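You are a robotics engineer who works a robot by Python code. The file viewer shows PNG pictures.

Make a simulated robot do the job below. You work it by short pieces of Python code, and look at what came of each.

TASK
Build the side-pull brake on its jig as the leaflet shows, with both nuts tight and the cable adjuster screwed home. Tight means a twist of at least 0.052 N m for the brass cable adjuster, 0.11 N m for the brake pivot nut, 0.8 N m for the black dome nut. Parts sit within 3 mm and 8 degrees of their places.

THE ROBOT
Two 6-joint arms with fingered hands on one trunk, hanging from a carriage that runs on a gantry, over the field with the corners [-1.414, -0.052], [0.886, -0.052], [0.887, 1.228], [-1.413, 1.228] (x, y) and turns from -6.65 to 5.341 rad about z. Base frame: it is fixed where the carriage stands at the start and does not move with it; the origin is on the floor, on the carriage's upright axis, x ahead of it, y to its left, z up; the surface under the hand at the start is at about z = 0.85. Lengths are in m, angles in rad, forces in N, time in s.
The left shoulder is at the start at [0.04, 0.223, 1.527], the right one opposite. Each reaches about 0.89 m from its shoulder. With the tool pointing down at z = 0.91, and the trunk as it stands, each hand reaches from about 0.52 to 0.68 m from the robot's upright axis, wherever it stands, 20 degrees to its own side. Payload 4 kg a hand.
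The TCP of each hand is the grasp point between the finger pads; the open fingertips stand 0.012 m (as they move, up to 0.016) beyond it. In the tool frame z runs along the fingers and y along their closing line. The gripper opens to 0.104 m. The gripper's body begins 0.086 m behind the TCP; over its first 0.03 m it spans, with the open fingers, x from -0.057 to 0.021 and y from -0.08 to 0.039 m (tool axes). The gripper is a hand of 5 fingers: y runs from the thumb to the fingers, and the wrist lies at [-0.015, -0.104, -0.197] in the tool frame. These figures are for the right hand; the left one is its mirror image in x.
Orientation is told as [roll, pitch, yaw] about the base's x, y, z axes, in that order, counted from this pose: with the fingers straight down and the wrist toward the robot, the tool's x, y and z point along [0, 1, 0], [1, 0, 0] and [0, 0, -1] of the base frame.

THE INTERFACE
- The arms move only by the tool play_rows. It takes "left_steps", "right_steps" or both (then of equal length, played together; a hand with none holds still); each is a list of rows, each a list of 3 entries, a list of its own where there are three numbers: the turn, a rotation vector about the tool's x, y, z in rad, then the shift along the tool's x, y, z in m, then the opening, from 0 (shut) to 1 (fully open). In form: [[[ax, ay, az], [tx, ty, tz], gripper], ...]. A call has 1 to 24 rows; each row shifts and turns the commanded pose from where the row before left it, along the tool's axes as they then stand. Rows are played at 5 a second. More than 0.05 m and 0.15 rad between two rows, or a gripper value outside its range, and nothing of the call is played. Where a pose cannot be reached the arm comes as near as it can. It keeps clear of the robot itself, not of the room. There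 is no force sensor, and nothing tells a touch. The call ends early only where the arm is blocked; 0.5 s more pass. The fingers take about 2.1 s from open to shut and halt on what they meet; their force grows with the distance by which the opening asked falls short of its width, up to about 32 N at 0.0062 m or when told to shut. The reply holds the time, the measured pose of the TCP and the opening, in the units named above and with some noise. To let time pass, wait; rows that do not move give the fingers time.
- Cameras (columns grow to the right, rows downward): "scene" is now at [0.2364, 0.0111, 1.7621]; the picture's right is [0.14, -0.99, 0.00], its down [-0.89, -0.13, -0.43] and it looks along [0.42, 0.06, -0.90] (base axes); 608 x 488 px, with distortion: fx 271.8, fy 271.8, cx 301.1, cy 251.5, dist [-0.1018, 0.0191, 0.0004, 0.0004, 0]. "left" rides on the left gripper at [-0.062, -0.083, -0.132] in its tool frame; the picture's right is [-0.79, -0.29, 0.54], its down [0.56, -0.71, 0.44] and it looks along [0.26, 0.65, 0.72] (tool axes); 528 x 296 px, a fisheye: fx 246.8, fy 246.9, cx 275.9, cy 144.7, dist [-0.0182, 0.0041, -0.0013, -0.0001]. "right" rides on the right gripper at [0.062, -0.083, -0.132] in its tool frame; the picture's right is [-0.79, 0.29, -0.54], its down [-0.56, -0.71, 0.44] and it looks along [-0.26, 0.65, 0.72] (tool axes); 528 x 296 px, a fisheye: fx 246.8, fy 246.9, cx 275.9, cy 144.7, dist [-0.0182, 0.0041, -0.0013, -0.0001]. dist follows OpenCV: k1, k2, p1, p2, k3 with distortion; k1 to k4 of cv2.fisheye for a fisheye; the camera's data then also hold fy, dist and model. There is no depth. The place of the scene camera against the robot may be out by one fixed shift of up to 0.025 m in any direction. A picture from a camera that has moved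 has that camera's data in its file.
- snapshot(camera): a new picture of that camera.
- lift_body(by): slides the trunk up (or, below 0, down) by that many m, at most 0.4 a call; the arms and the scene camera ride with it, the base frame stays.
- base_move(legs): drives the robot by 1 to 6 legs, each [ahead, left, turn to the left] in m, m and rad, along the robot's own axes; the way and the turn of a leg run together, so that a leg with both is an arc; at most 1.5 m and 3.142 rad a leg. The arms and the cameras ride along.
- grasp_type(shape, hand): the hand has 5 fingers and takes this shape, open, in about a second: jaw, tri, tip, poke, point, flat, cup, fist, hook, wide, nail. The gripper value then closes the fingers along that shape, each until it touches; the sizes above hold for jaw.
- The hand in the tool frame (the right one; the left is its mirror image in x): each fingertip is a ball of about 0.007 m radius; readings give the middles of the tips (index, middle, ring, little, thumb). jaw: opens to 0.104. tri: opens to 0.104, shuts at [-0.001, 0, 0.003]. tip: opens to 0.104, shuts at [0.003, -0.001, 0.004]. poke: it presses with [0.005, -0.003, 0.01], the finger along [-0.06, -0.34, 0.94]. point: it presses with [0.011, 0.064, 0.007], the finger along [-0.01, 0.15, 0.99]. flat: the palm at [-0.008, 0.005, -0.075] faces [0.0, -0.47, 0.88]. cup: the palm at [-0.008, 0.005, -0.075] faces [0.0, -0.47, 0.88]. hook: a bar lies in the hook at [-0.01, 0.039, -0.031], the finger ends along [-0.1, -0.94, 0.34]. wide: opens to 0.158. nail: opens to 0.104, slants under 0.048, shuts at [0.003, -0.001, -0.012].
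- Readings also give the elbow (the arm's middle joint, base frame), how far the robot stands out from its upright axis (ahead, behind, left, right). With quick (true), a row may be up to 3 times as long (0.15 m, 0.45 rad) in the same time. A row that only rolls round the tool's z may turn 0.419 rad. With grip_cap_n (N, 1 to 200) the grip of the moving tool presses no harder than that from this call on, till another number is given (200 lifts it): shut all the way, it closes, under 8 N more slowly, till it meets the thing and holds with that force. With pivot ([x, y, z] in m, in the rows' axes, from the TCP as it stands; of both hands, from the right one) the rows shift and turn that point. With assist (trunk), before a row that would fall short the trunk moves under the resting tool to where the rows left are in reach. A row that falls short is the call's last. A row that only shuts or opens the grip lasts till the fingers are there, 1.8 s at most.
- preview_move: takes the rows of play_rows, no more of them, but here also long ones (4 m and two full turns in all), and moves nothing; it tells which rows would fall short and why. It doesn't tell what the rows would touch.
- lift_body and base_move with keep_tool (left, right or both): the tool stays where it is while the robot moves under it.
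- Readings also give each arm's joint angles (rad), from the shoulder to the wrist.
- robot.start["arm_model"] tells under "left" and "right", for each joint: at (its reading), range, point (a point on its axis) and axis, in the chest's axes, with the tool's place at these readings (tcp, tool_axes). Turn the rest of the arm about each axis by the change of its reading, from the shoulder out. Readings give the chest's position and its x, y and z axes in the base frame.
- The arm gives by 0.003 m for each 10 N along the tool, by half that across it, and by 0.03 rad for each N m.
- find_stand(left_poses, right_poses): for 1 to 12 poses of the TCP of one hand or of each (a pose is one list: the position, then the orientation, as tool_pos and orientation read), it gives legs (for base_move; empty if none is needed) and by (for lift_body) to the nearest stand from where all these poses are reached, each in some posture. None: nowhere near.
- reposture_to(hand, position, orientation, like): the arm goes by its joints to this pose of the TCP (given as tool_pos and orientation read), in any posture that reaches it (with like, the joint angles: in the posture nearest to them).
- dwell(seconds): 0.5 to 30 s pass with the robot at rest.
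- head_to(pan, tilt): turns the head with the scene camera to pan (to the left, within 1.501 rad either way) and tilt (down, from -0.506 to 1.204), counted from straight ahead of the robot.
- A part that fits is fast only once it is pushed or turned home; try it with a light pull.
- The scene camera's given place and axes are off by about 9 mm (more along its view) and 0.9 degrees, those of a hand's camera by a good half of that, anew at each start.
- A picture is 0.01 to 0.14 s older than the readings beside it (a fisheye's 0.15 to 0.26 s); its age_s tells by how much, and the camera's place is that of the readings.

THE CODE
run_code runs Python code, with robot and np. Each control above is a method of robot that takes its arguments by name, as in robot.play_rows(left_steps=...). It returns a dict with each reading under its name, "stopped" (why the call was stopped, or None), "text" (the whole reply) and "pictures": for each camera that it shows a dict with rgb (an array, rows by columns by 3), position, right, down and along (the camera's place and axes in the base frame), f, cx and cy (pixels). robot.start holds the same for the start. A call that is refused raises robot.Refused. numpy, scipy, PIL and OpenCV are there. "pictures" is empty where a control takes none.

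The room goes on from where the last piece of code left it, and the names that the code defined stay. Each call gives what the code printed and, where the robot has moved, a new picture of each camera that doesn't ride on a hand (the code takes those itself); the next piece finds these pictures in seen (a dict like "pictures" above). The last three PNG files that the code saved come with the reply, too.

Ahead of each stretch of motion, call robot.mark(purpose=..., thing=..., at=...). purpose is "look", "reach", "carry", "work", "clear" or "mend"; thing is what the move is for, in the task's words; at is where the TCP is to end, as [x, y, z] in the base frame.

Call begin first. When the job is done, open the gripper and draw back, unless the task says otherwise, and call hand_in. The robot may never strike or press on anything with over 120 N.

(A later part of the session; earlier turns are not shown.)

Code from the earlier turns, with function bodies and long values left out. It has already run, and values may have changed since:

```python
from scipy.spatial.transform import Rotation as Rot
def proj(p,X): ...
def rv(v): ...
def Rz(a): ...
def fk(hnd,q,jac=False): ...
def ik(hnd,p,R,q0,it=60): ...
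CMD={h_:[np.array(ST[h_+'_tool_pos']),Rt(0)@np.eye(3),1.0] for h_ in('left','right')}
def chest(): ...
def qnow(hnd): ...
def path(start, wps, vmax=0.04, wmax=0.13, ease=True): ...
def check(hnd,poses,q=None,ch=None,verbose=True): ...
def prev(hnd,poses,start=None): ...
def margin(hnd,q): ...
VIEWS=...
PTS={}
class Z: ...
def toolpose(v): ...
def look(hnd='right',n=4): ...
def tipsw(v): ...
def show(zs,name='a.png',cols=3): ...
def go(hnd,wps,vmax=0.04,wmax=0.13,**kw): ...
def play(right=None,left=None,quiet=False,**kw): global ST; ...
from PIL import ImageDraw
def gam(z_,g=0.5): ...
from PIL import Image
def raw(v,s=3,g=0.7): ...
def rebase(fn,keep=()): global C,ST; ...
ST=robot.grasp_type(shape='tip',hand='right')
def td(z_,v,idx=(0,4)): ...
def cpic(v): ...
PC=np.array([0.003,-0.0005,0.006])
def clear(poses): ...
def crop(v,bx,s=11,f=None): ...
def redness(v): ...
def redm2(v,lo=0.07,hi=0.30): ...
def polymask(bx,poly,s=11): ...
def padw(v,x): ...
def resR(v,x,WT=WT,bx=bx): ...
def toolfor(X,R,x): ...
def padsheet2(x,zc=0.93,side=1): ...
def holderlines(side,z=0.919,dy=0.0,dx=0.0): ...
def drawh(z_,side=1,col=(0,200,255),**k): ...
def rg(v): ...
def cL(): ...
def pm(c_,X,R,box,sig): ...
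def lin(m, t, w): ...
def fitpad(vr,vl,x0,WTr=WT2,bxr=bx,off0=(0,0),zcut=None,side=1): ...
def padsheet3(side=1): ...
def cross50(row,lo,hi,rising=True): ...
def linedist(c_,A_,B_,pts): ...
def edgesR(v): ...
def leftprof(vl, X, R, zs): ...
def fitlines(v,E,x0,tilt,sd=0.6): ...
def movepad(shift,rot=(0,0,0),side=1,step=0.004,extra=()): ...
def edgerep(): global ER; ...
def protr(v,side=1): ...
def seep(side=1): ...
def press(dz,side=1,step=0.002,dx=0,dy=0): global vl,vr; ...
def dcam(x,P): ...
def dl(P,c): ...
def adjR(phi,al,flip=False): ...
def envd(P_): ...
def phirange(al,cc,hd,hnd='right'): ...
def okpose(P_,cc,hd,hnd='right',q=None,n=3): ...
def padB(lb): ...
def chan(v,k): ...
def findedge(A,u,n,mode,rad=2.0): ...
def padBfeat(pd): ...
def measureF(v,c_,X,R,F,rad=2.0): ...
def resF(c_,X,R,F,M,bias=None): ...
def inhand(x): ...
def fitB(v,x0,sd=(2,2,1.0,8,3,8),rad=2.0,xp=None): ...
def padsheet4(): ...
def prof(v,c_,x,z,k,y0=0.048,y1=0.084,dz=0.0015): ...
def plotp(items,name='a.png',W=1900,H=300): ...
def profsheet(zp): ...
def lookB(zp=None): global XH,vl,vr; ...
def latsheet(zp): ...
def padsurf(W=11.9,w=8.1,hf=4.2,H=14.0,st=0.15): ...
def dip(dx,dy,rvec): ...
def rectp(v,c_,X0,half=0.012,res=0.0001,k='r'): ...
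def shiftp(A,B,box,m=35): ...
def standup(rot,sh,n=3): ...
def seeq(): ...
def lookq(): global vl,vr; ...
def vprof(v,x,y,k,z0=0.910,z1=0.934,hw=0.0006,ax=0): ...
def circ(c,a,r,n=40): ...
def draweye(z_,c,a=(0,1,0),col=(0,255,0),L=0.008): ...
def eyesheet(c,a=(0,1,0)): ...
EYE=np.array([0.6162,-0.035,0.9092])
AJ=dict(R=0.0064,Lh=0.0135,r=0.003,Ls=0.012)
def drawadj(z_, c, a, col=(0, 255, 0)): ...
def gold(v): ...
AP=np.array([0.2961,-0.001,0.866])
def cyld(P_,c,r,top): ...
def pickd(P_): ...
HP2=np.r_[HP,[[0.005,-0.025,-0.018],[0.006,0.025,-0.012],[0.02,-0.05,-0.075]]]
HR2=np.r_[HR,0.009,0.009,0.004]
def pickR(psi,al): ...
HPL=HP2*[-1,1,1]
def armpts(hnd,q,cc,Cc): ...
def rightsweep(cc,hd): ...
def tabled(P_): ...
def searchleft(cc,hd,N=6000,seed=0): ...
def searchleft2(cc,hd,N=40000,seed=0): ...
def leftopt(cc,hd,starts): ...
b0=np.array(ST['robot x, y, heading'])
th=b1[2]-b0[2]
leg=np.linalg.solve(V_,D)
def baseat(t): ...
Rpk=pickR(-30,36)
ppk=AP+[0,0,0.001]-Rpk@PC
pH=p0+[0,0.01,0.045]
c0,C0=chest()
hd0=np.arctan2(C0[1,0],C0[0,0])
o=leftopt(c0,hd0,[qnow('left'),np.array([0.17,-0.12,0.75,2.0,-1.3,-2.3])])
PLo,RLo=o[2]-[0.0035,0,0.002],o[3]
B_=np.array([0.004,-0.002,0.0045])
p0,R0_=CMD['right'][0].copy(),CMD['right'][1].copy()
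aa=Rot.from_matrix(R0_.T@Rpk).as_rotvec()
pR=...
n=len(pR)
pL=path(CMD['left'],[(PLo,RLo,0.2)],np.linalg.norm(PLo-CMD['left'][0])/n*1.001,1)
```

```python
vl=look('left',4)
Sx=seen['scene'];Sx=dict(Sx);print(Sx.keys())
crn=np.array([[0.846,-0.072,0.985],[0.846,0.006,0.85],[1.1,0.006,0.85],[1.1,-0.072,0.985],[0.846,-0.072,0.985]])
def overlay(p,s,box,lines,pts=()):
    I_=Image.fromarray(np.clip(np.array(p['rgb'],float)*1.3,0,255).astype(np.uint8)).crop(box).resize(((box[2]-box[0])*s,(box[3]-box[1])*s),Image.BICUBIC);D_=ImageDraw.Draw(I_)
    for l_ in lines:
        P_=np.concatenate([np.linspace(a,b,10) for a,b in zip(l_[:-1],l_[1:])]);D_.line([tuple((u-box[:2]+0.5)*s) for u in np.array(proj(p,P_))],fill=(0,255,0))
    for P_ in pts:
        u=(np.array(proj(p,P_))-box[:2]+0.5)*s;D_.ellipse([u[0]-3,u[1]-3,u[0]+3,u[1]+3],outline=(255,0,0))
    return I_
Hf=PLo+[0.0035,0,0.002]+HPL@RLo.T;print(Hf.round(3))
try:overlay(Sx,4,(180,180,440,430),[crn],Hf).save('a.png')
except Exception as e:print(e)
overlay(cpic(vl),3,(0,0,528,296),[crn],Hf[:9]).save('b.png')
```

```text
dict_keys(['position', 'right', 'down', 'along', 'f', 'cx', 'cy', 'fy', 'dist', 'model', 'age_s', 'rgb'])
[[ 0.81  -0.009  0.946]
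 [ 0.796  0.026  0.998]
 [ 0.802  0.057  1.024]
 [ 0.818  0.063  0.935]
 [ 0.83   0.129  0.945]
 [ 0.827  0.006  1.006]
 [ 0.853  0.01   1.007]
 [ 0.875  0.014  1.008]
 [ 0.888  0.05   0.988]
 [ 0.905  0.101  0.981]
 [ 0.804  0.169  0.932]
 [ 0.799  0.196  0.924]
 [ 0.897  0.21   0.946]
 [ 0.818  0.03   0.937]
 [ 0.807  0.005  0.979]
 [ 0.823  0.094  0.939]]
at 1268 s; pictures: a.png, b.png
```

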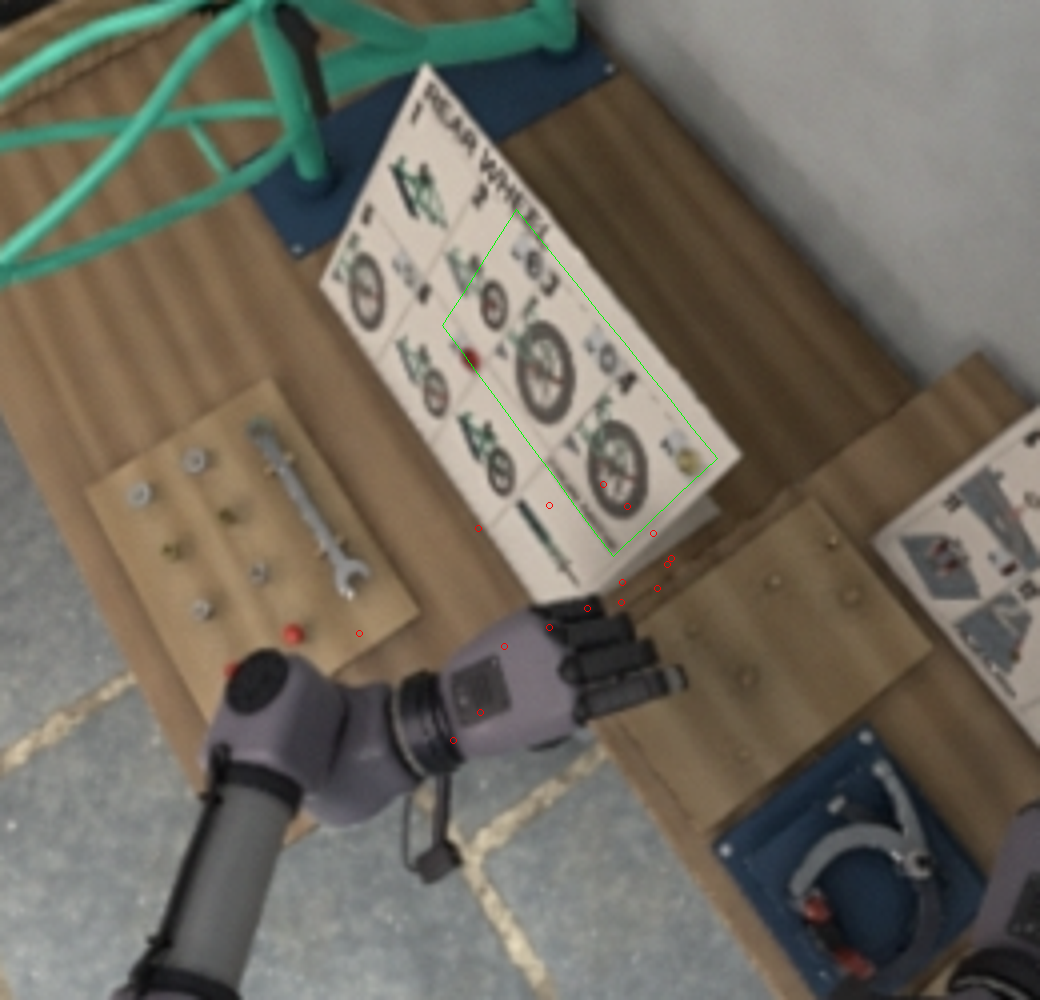

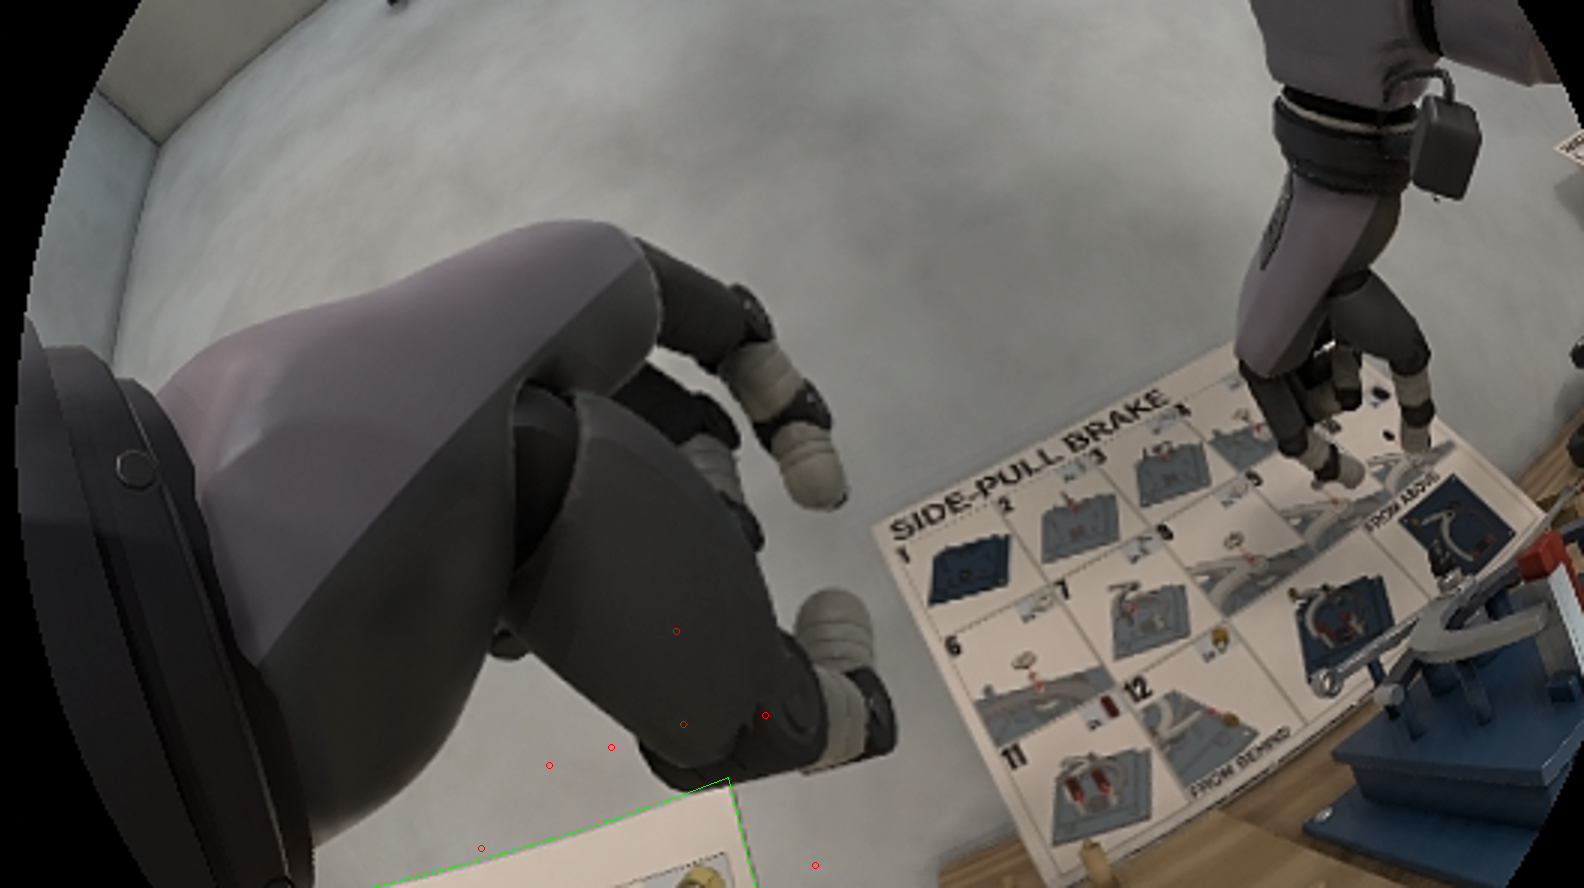

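```python
play(right=pR+[pR[-1]]*2,left=pL+[pL[-1]]*2)
vr=look('right',8);vl=look('left',8)
pp,RR=toolpose(vr);print('pinch centre',pp+RR@PC,'goal',AP+[0,0,0.001],tipsw(vr)[[0,4]].round(4))
show([td(drawadj(gam(Z(vr,AP+[0,0,0.01],0.035,'side',660),0.7),AP,(0,0,-1)),vr),td(drawadj(gam(Z(vl,AP+[0,0,0.01],0.05,'side',660),0.7),AP,(0,0,-1)),vr),draweye(gam(Z(vl,EYE,0.03,'side',660),0.7),EYE)],cols=3);raw(vl).save('raw.png')
```

```text
right t 1271.3 cmd [0.295  0.008  0.8965] meas-cmd mm [5.4 0.5 3.6] rot mrad [-5. -4.  6.] w 0.0221 chest z 1.5206 stopped None
left t 1271.3 cmd [0.8103 0.0031 0.9499] meas-cmd mm [4.5 0.3 0.5] rot mrad [ 8.  5. 12.] w 0.0202 chest z 1.5206 stopped None
R560 [] delta [0. 0. 0. 0. 0. 0.] tool-cmd [5.2 0.  2.7] [-4.1 -4.   3.8]
pinch centre [0.2993 0.005  0.8933] goal [ 0.2961 -0.001   0.867 ] [[ 0.3155 -0.0015  0.8948]
 [ 0.2842  0.0171  0.892 ]]
at 1271 s; pictures: scene, a.png, raw.png
```

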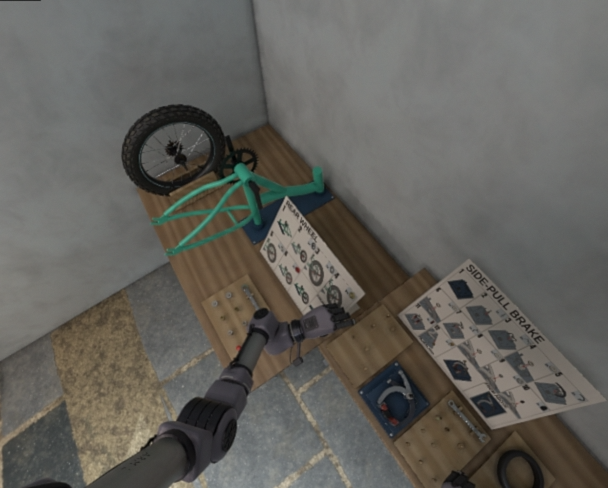

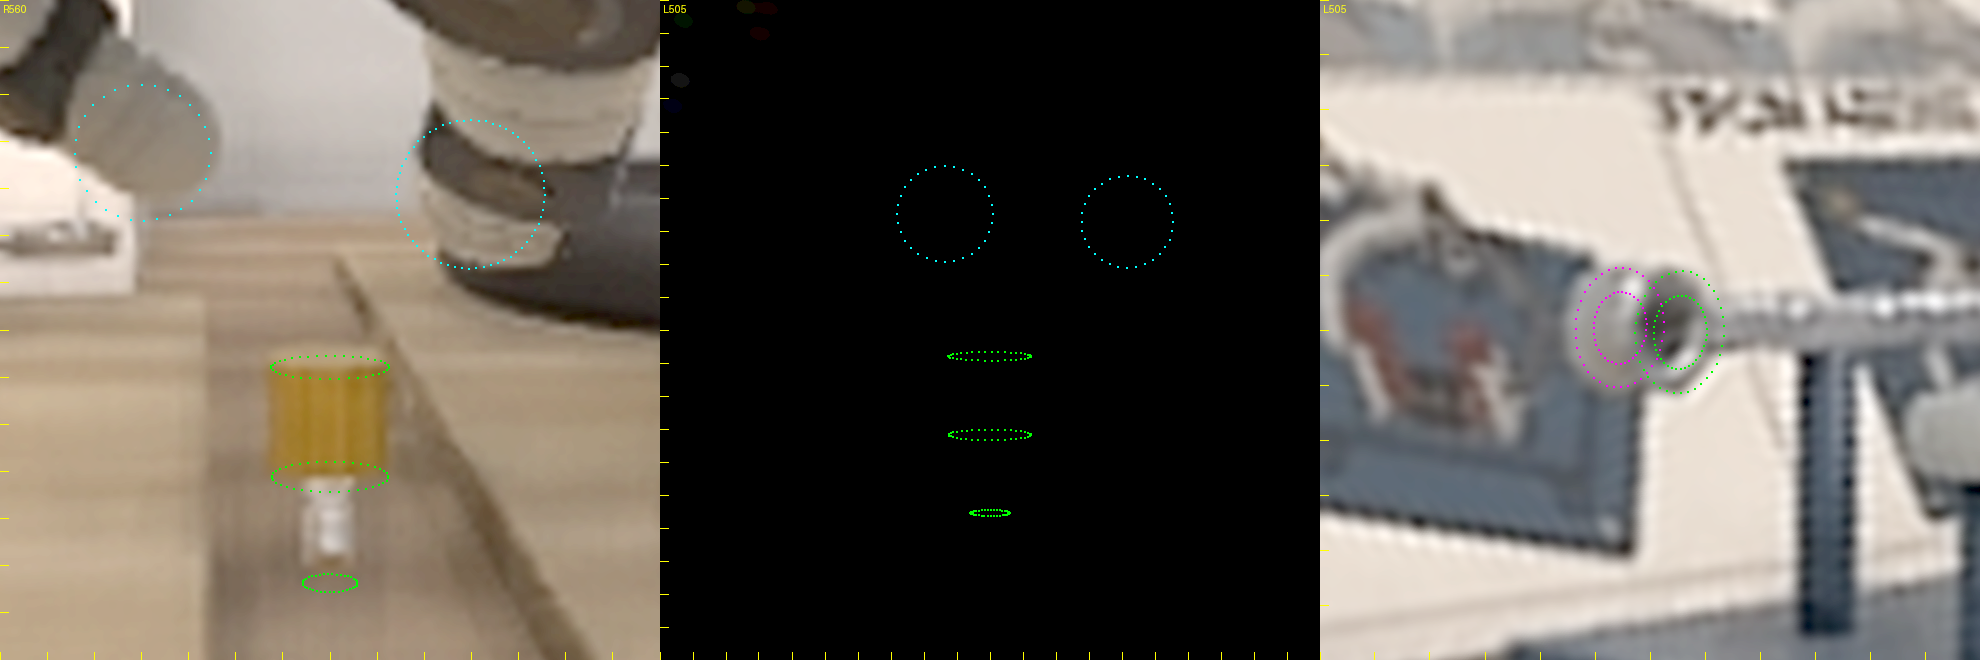

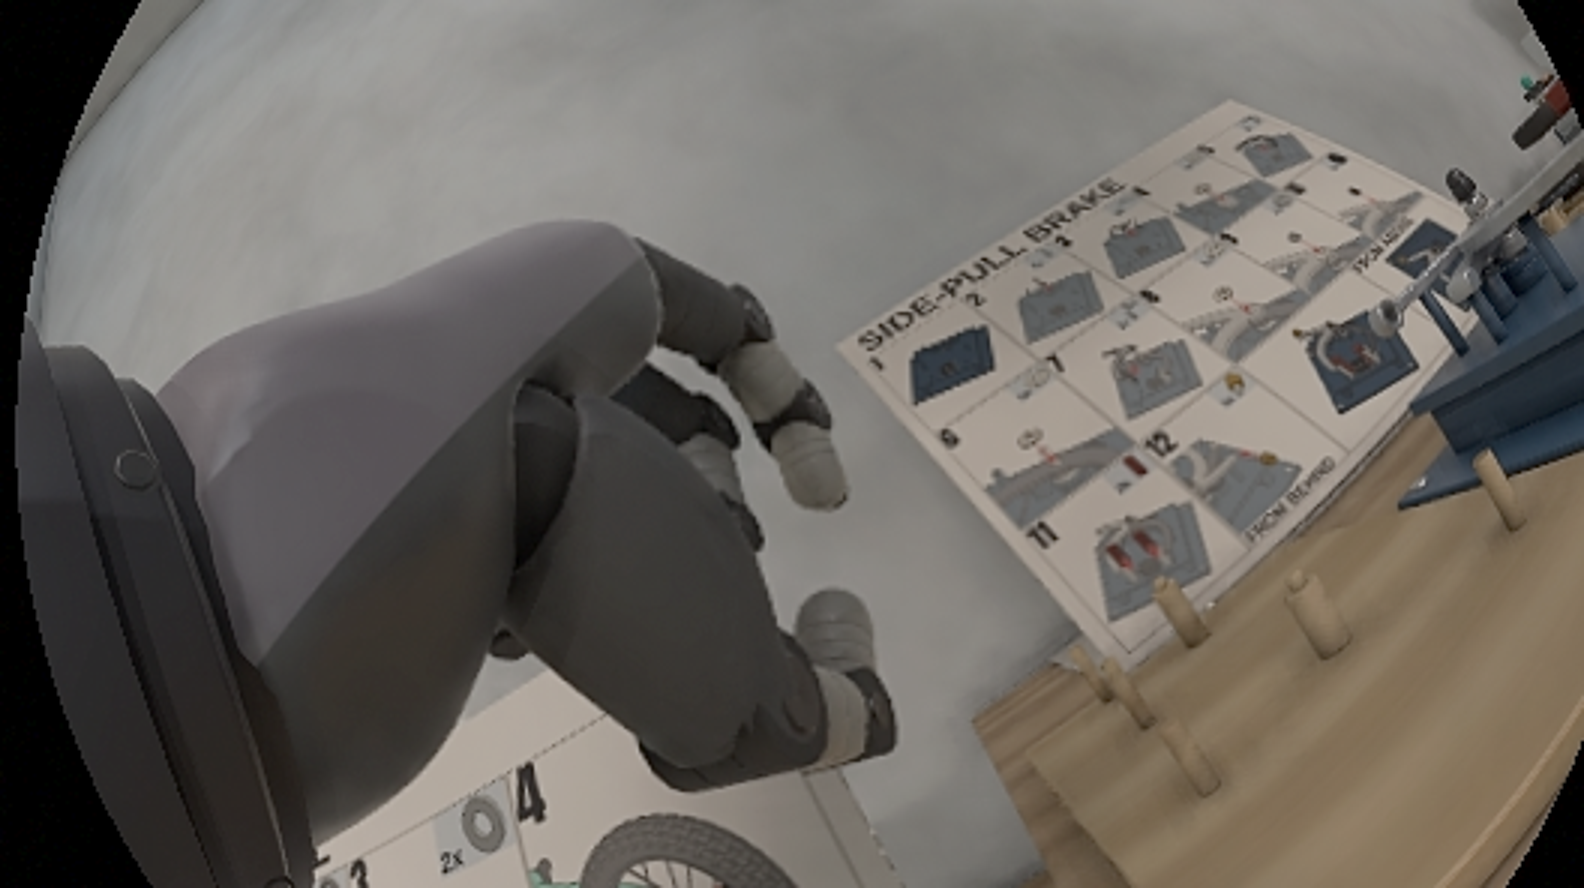

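```python
show([gam(Z(v,c_,0.03,'top',490),0.7) for c_ in ([0.32,0.078,0.856],[0.40,0.03,0.856]) for v in ('R74','R114','R522',vr)],cols=4);print(cpic(vr)['position'])
print({k:np.round(a,4).tolist() for k,a in PTS.items() if not k.startswith('lf')})
```

```text
[0.3094 0.1747 0.9073]
{'hole': [0.5551, -0.0124, 0.8898], 'scr_bl': [0.6309, -0.0533, 0.8543], 'scr_br': [0.4932, -0.0528, 0.855], 'scr_fl': [0.6307, 0.0844, 0.8552], 'scr_fr': [0.4933, 0.0847, 0.8549], 'washerB': [0.5678, -0.0828, 0.8486], 'ring': [0.4547, -0.1135, 0.872], 'darkhole': [0.7196, -0.0053, 0.8799], 'silverhole': [0.72, -0.1094, 0.8867], 'l1bot': [0.7446, -0.1498, 0.8544], 'bolt_top': [0.4491, -0.0522, 0.9207], 'washerL': [0.6254, 0.0229, 0.8534], 'rim': [0.5548, -0.0121, 0.8914], 'bolt_collar': [0.4489, -0.0525, 0.8877], 'spring_old': [0.4293, 0.0134, 0.8617]}
at 1271 s; pictures: a.png
```

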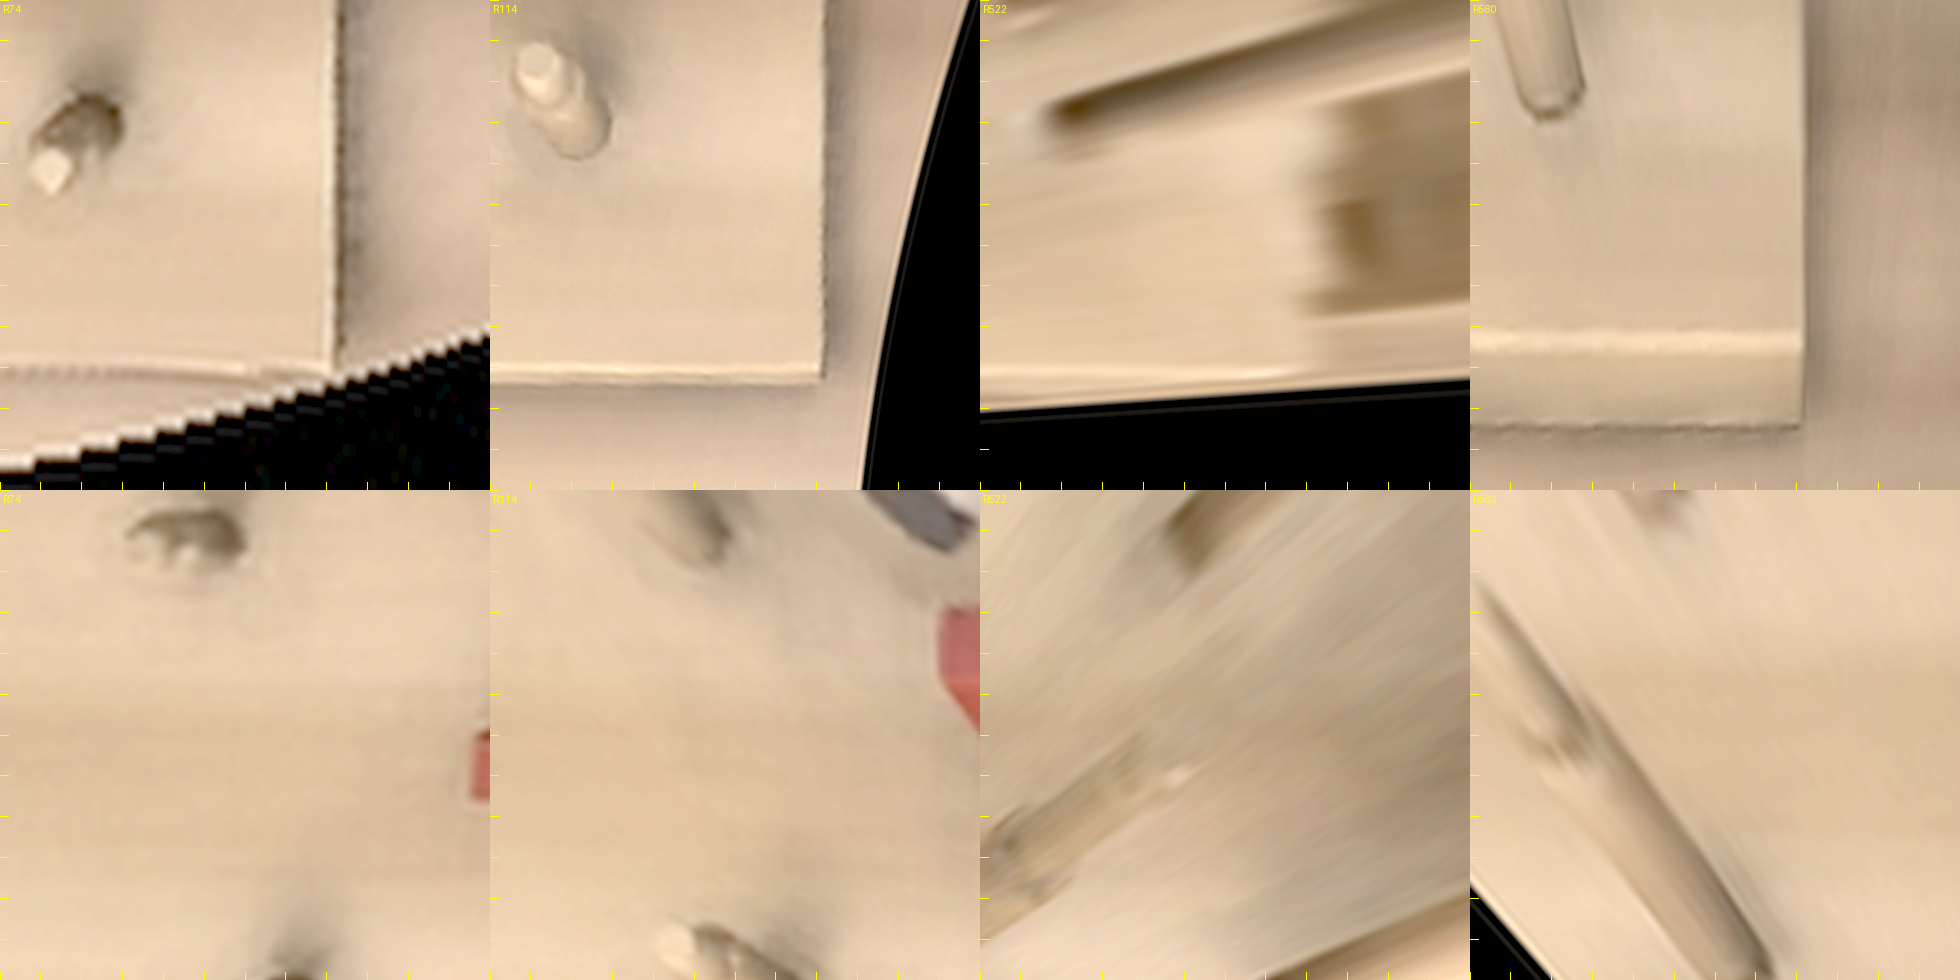

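```python
AG=np.array([0.2961,-0.003,0.8675])
p_=CMD['right'][0]+AG-(pp+RR@PC)+[0,0,0.0006]
go('right',[(p_,None,None,0.009),(None,None,None),(None,None,None)],quiet=True)
vr=look('right',10)
pp,RR=toolpose(vr);print('pinch centre',pp+RR@PC,tipsw(vr)[[0,4]].round(4))
show([td(drawadj(gam(Z(vr,AG,0.025,'side',660),0.7),AG-[0,0,0.0007],(0,0,-1)),vr),gam(Z(vr,[0.32,0.078,0.856],0.03,'top',490),0.7)],cols=2);raw(vr).save('raw.png')
```

```text
R561 [] delta [0. 0. 0. 0. 0. 0.] tool-cmd [5.6 1.3 2.7] [-3.5 -3.9  3.2]
pinch centre [ 0.2965 -0.0017  0.868 ] [[ 0.3127 -0.0082  0.8696]
 [ 0.2814  0.0105  0.8668]]
at 1272 s; pictures: scene, a.png, raw.png
```

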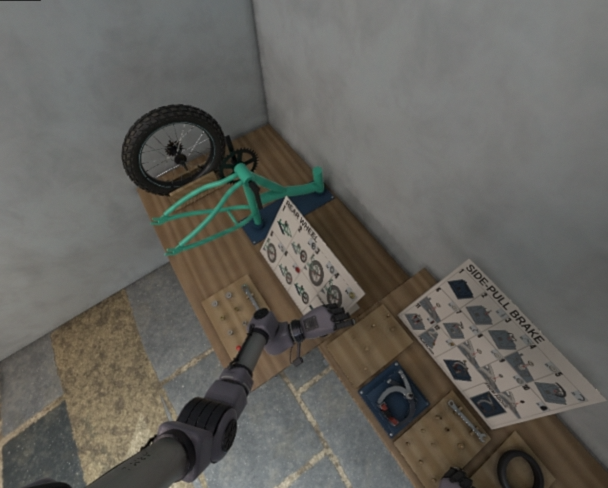

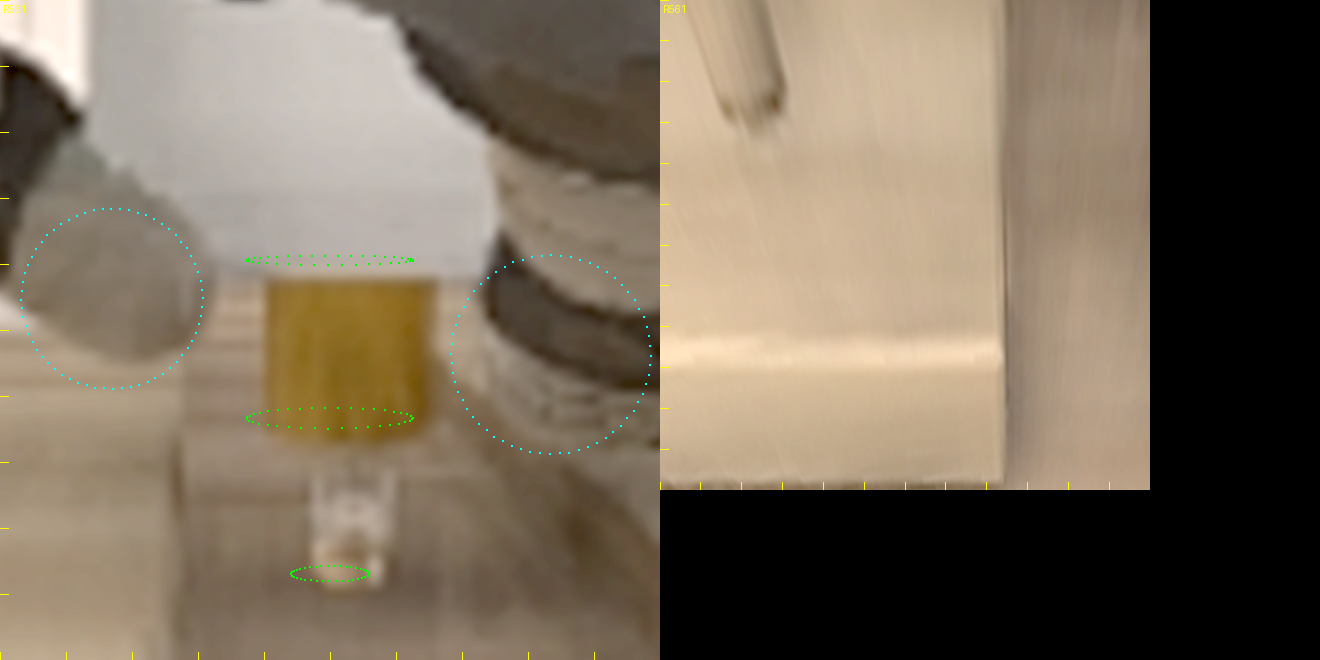

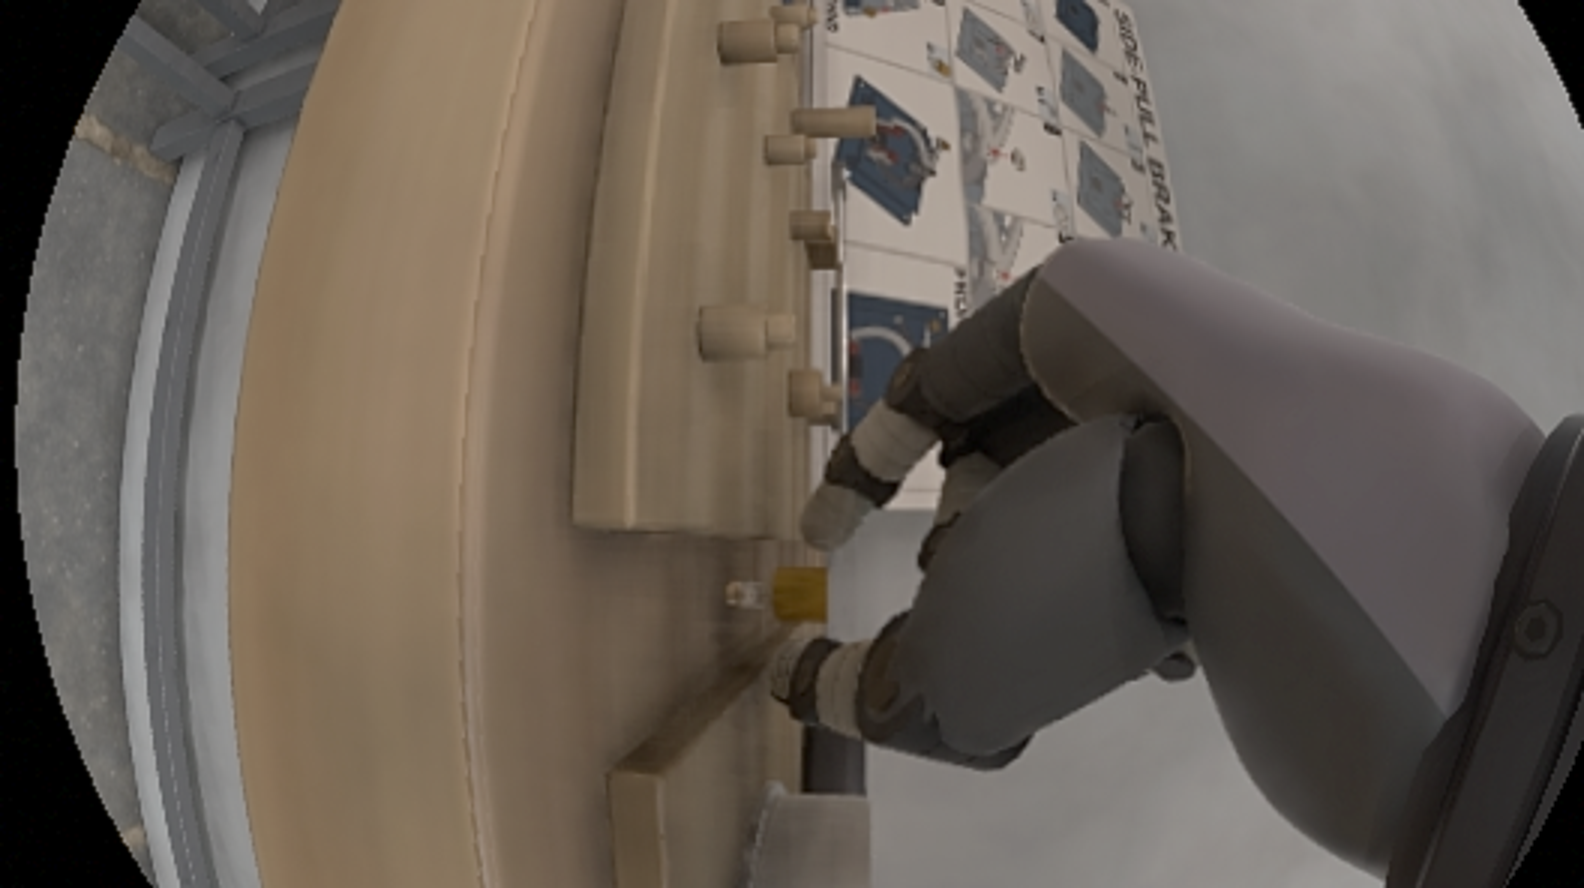

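```python
PG={'A':[0.339,0.064,0.869],'B':[0.355,-0.055,0.869],'C':[0.394,0.064,0.869],'D':[0.404,0.006,0.869],'E':[0.449,0.0635,0.869]}
zs=[]
for k in 'ABCD':zs.append([gam(Z(v,PG[k],0.012,'top' if v!=vr else 'side',330),0.7) for v in ('R74','R114','R536','R539','R560' and vr)])
show([z for r in zs for z in r],cols=5)
```

```text
at 1272 s; pictures: a.png
```

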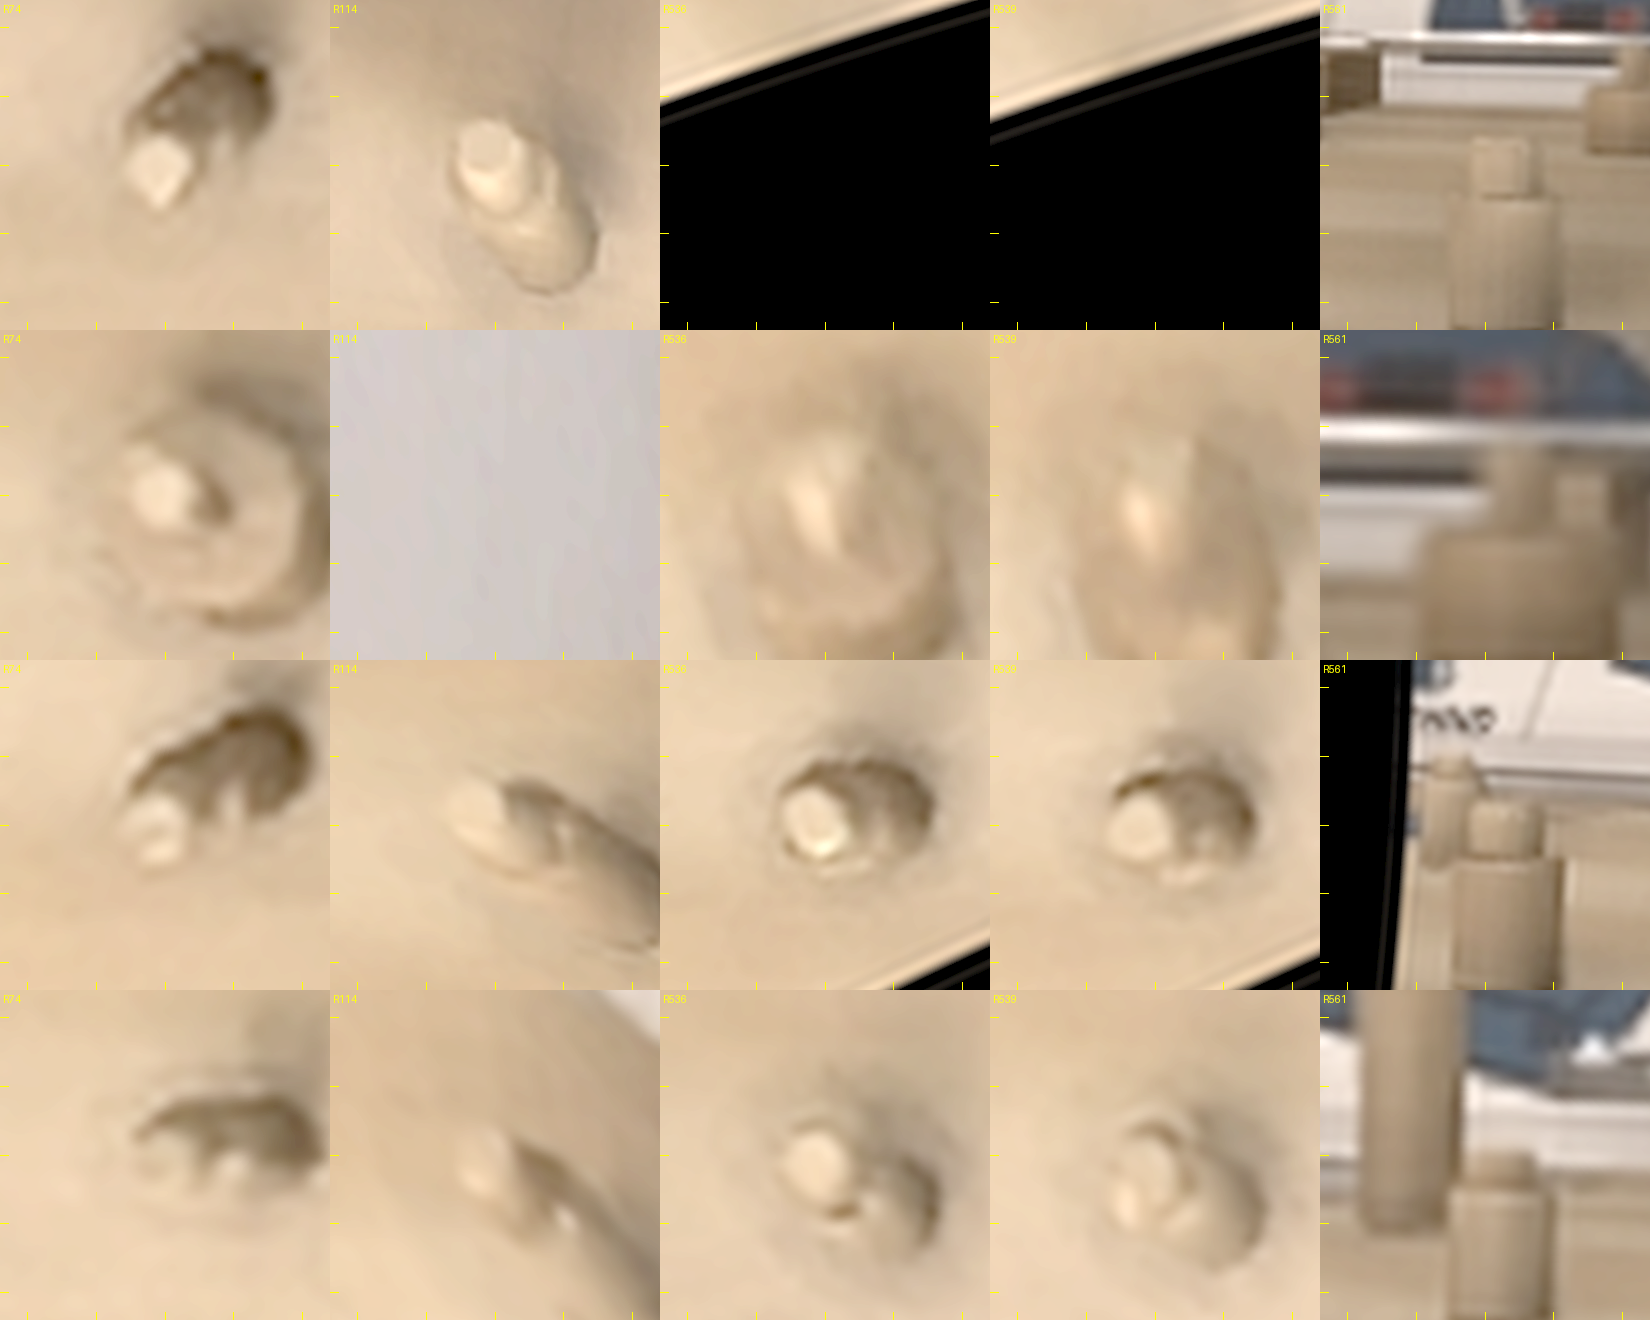

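```python
p_=CMD['right'][0]+[-0.0021,-0.0005,-0.0015]
go('right',[(p_,None,0.2),(None,None,0.16),(None,None,0.04),(None,None,None),(None,None,None),(None,None,None)],quiet=True,grip_cap_n=6)
vr=look('right',10)
pp,RR=toolpose(vr);print('pinch centre',pp+RR@PC,tipsw(vr)[[0,4]].round(4),ST['right_width'],VIEWS[vr][1]['tips'][[0,4]])
AG=np.array([0.2946,-0.002,0.8653])
show([td(drawadj(gam(Z(v,AG,0.025,'side',660),0.7),AG,(0,0,-1)),v) for v in ('R561',vr)],cols=2)
```

```text
R562 [] delta [0. 0. 0. 0. 0. 0.] tool-cmd [ 6.5 -0.1  4. ] [-4.7 -5.4  3.2]
pinch centre [ 0.2953 -0.0036  0.8678] [[ 0.3087 -0.0072  0.8701]
 [ 0.286   0.0043  0.8691]] 0.0123 [[ 0.0068  0.0127  0.003 ]
 [ 0.0002 -0.0119  0.0024]]
at 1275 s; pictures: scene, a.png
```

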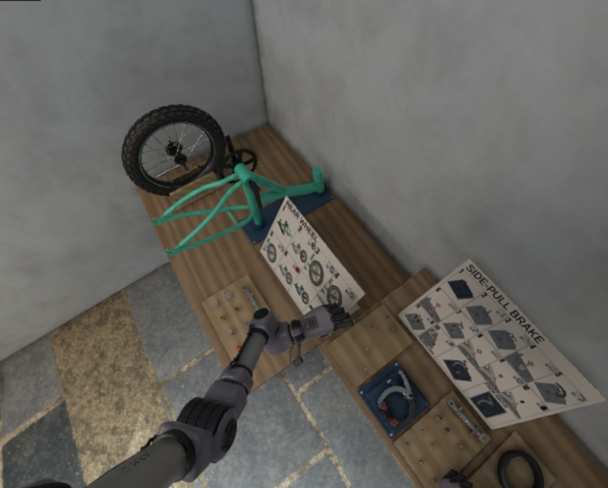

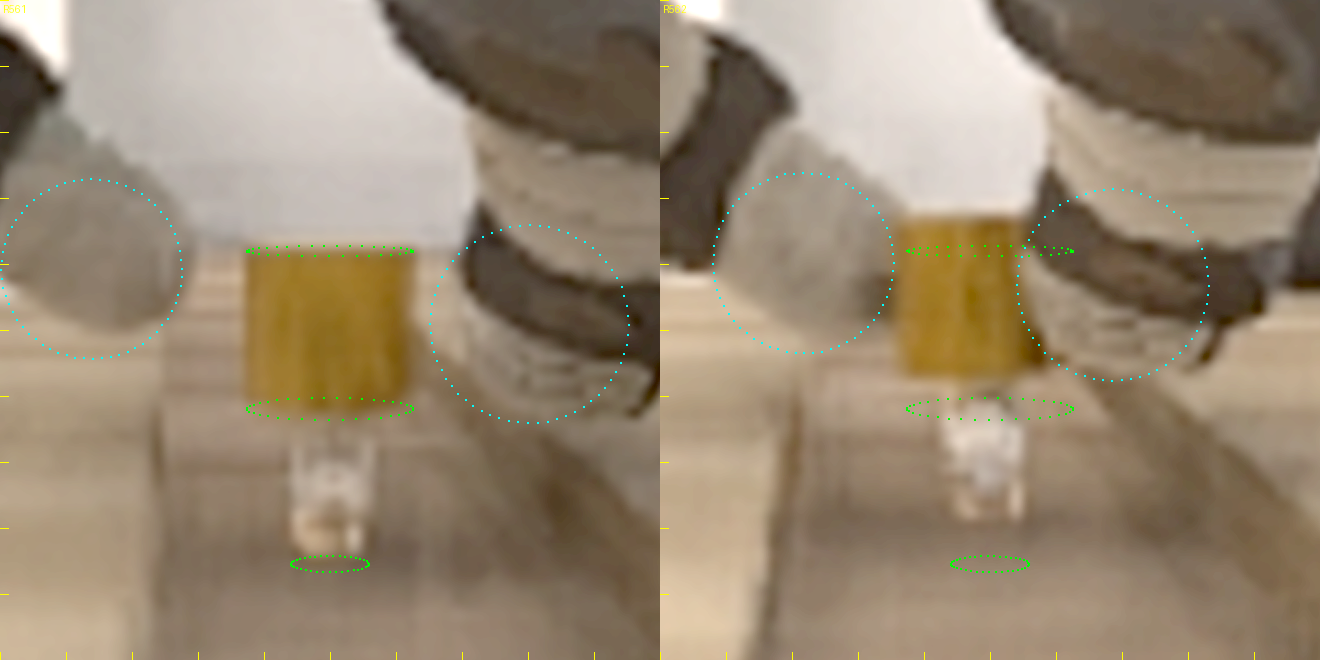

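```python
AJ['Ls']=0.011
def adjfit_init(v,c,a):
    pp,RR=toolpose(v);return RR.T@(np.array(c)-pp),RR.T@np.array(a,float)
AH=adjfit_init(vr,[0.2950,-0.0025,0.868],[0,0,-1]);print(AH,PC)
def toolforadj(c,phi,al=36):
    R=adjR(phi,al);return np.array(c)-R@AH[0],R
B_=np.array([0.005,0,0.0035])
HC0=np.array([0.6162,-0.062,0.9092])
ph,Rh_=toolforadj(HC0+[0,0,0.001],0);print(ph,Rh_@AH[1])
p0,R0_=CMD['right'][0].copy(),CMD['right'][1].copy();aa=Rot.from_matrix(R0_.T@Rh_).as_rotvec()
wps=[(p0+[0.002,0,0.025],None,None,0.013),(np.array([0.36,-0.015,0.935]),R0_@rv(0.2*aa),None),(np.array([0.48,-0.045,0.965]),R0_@rv(0.65*aa),None),(np.array([0.585,-0.06,0.955]),R0_@rv(0.95*aa),None),(ph-B_+[-0.003,0,0.015],Rh_,None,0.02),(ph-B_,None,None,0.008)]
poses=path(CMD['right'],wps,0.03,0.11);print(len(poses),check('right',poses,verbose=False))
print([int(1000*(np.minimum(envd(p+B_+HP2@R.T),pickd(p+B_+HP2@R.T)+0.03*(p[0]>0.55))-HR2).min()) for p,R,g in poses])
print(prev('right',poses[:24]))
```

```text
(array([ 0.0031, -0.0013,  0.0052]), array([ 0.7693, -0.2588,  0.5841])) [ 0.003  -0.0005  0.006 ]
[ 0.6163 -0.0678  0.9124] [-0.007   1.      0.0013]
21 (np.float64(2.273418847519408e-06), np.float64(0.06426926208933614), np.float64(1.0604166499628334), array([-0.1992,  0.4611,  1.5257,  1.2974, -1.1596, -0.5587]))
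[13, 20, 44, 56, 63, 63, 55, 44, 35, 33, 27, 24, 23, 21, 19, 36, 44, 31, 30, 30, 24]
right hand would fall short: row 9, 10 (row 9: the arm can't take that pose from this posture; short by 0.007 m and 0.035 rad; another posture of the arm reaches the last pose; with assist the robot looks for a place from which the rows are in reach)
at 1275 s; pictures: scene
```

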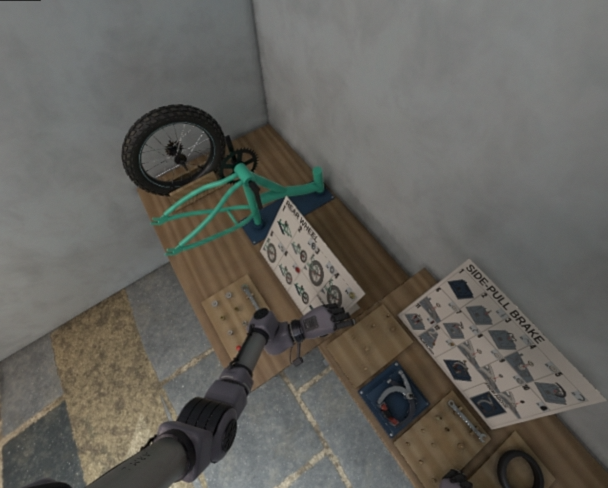

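```python
c0,C0=chest()
def ikpos(q,p):
    q=q.copy()
    for i in range(30):
        pp,RR,J,_=fk('right',q,True);e=C0.T@(p-c0)-pp
        if np.linalg.norm(e)<1e-6:break
        q[:3]+=np.clip(np.linalg.solve(J[:3,:3],e),-0.2,0.2)
    return q,C0@RR
pS=p0+[0.002,0,0.028];pE=ph-B_+[-0.004,0,0.018]
qS=ik('right',C0.T@(pS-c0),C0.T@R0_,qnow('right'))[0];qE=ik('right',C0.T@(pE-c0),C0.T@Rh_,np.array([-0.2,0.46,1.53,1.3,-1.16,-0.56]))[0];print(qS,qE)
def carrypath(off,n=20,hgt=0.05,yb=0.02):
    w0=-qS[4]*np.array([np.cos(qS[3]),np.sin(qS[3])]);w1=-qE[4]*np.array([np.cos(qE[3]),np.sin(qE[3])]);out=[];q=qS.copy();Q=[]
    for t in np.arange(1,n+1)/n:
        w=w0+(w1-w0)*t+np.array([np.cos(-0.5),np.sin(-0.5)])*off*np.sin(np.pi*t);q4=np.arctan2(w[1],w[0]);q[3]=q4;q[4]=-np.linalg.norm(w);q[5]=(qS[3]+qS[5])*(1-t)+(qE[3]+qE[5])*t-q4
        p=pS+(pE-pS)*t+np.array([0,yb,hgt])*np.sin(np.pi*t)**0.8;q,R=ikpos(q,p);out.append((p,R,CMD['right'][2]));Q.append(q.copy())
    return out,np.array(Q)
for off in (0.45,0.6):
    P_,Q=carrypath(off);st=[np.linalg.norm(Rot.from_matrix(a[1].T@b[1]).as_rotvec()) for a,b in zip([(0,R0_)]+P_[:-1],P_)]
    print(off,'max turn',round(max(st),3),'sum',round(sum(st),2),'dq',np.abs(np.diff(Q,axis=0)).max(0).round(2),'margin',round(min(margin('right',q) for q in Q),2),'q5',Q[:,4].max().round(2))
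    print([int(1000*(np.minimum(envd(p+B_+HP2@R.T),pickd(p+B_+HP2@R.T)+0.03*(p[0]>0.55))-HR2).min()) for p,R,g in P_]);print([round(float(margin('right',q)),2) for q in Q])
```

```text
[-0.9282  0.3102  1.1527 -2.2627 -0.9792  2.1575] [-0.2363  0.5003  1.6054  1.3151 -1.1555 -0.5046]
0.45 max turn 0.12 sum 1.84 dq [0.13 0.07 0.15 0.46 0.12 0.42] margin 0.02 q5 -0.22
[42, 53, 64, 71, 69, 64, 56, 48, 43, 37, 26, 23, 22, 20, 17, 14, 25, 32, 30, 30]
[0.15, 0.1, 0.06, 0.04, 0.02, 0.02, 0.03, 0.05, 0.08, 0.1, 0.13, 0.17, 0.23, 0.31, 0.39, 0.48, 0.57, 0.65, 0.73, 0.69]
0.6 max turn 0.122 sum 1.88 dq [0.13 0.06 0.16 0.29 0.12 0.24] margin 0.05 q5 -0.36
[42, 53, 64, 71, 70, 64, 57, 49, 43, 37, 27, 23, 22, 20, 17, 14, 25, 32, 30, 30]
[0.15, 0.11, 0.08, 0.06, 0.05, 0.05, 0.07, 0.08, 0.1, 0.13, 0.16, 0.19, 0.24, 0.31, 0.38, 0.47, 0.55, 0.63, 0.73, 0.69]
at 1275 s; pictures: none, as the robot has not moved
```

```python
P_,Q=carrypath(0.65,n=19,hgt=0.045,yb=-0.008)
poses=path(CMD['right'],[(pS,None,None,0.015)],0.03,0.1)+P_;poses+=path(poses[-1],[(ph-B_,Rh_,None,0.007)],0.03,0.1)
print(len(poses),check('right',poses,verbose=False));cl=[int(1000*(envd(p+B_+HP2@R.T)-HR2).min()) for p,R,g in poses];print(cl,[round(float(margin('right',q)),2) for q in Q])
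t=prev('right',poses[:24]);print(t)
if t.startswith('every') and min(cl[2:])>15:
    robot.mark(purpose='carry',thing='brass cable adjuster',at=list(ph+[0,0.012,0]))
    play(right=poses+[poses[-1]]*2,quiet=True)
    vr=look('right',10);vl=look('left',8);print(ST['right_width'],VIEWS[vr][1]['tips'][[0,4]])
    def adjw(v):
        pp,RR=toolpose(v);return pp+RR@AH[0],RR@AH[1]
    def adjsheet(half=0.02):
        c,a=adjw(vr);c_=EYE-[0,0.012,0]
        show([draweye(drawadj(gam(Z(vr,c_,half,'side',660),0.7),c,a),EYE),gam(Z(vr,c_,half,'side',660),0.7),draweye(drawadj(gam(Z(vl,c_,half,'side',660),0.7),c,a),EYE)],cols=3);print(c.round(4),a.round(3))
    adjsheet(0.025)
```

```text
24 (np.float64(1.0524037430996608e-06), np.float64(0.0934207824153992), np.float64(0.27233273775944855), array([-0.1992,  0.4611,  1.5257,  1.2974, -1.1596, -0.5587]))
[20, 34, 48, 56, 64, 70, 76, 81, 84, 76, 69, 62, 52, 45, 44, 41, 38, 38, 39, 38, 37, 34, 29, 24] [0.16, 0.13, 0.1, 0.09, 0.1, 0.11, 0.13, 0.15, 0.17, 0.2, 0.24, 0.28, 0.33, 0.4, 0.48, 0.56, 0.64, 0.73, 0.69]
every row is in reach
R563 [] delta [0. 0. 0. 0. 0. 0.] tool-cmd [5.6 3.5 6.7] [-5.1 -7.4  6.8]
0.0122 [[ 0.0068  0.0127  0.003 ]
 [ 0.0009 -0.0107  0.0017]]
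[ 0.6168 -0.0585  0.9134] [-0.014  1.    -0.004]
at 1281 s; pictures: scene, a.png
```

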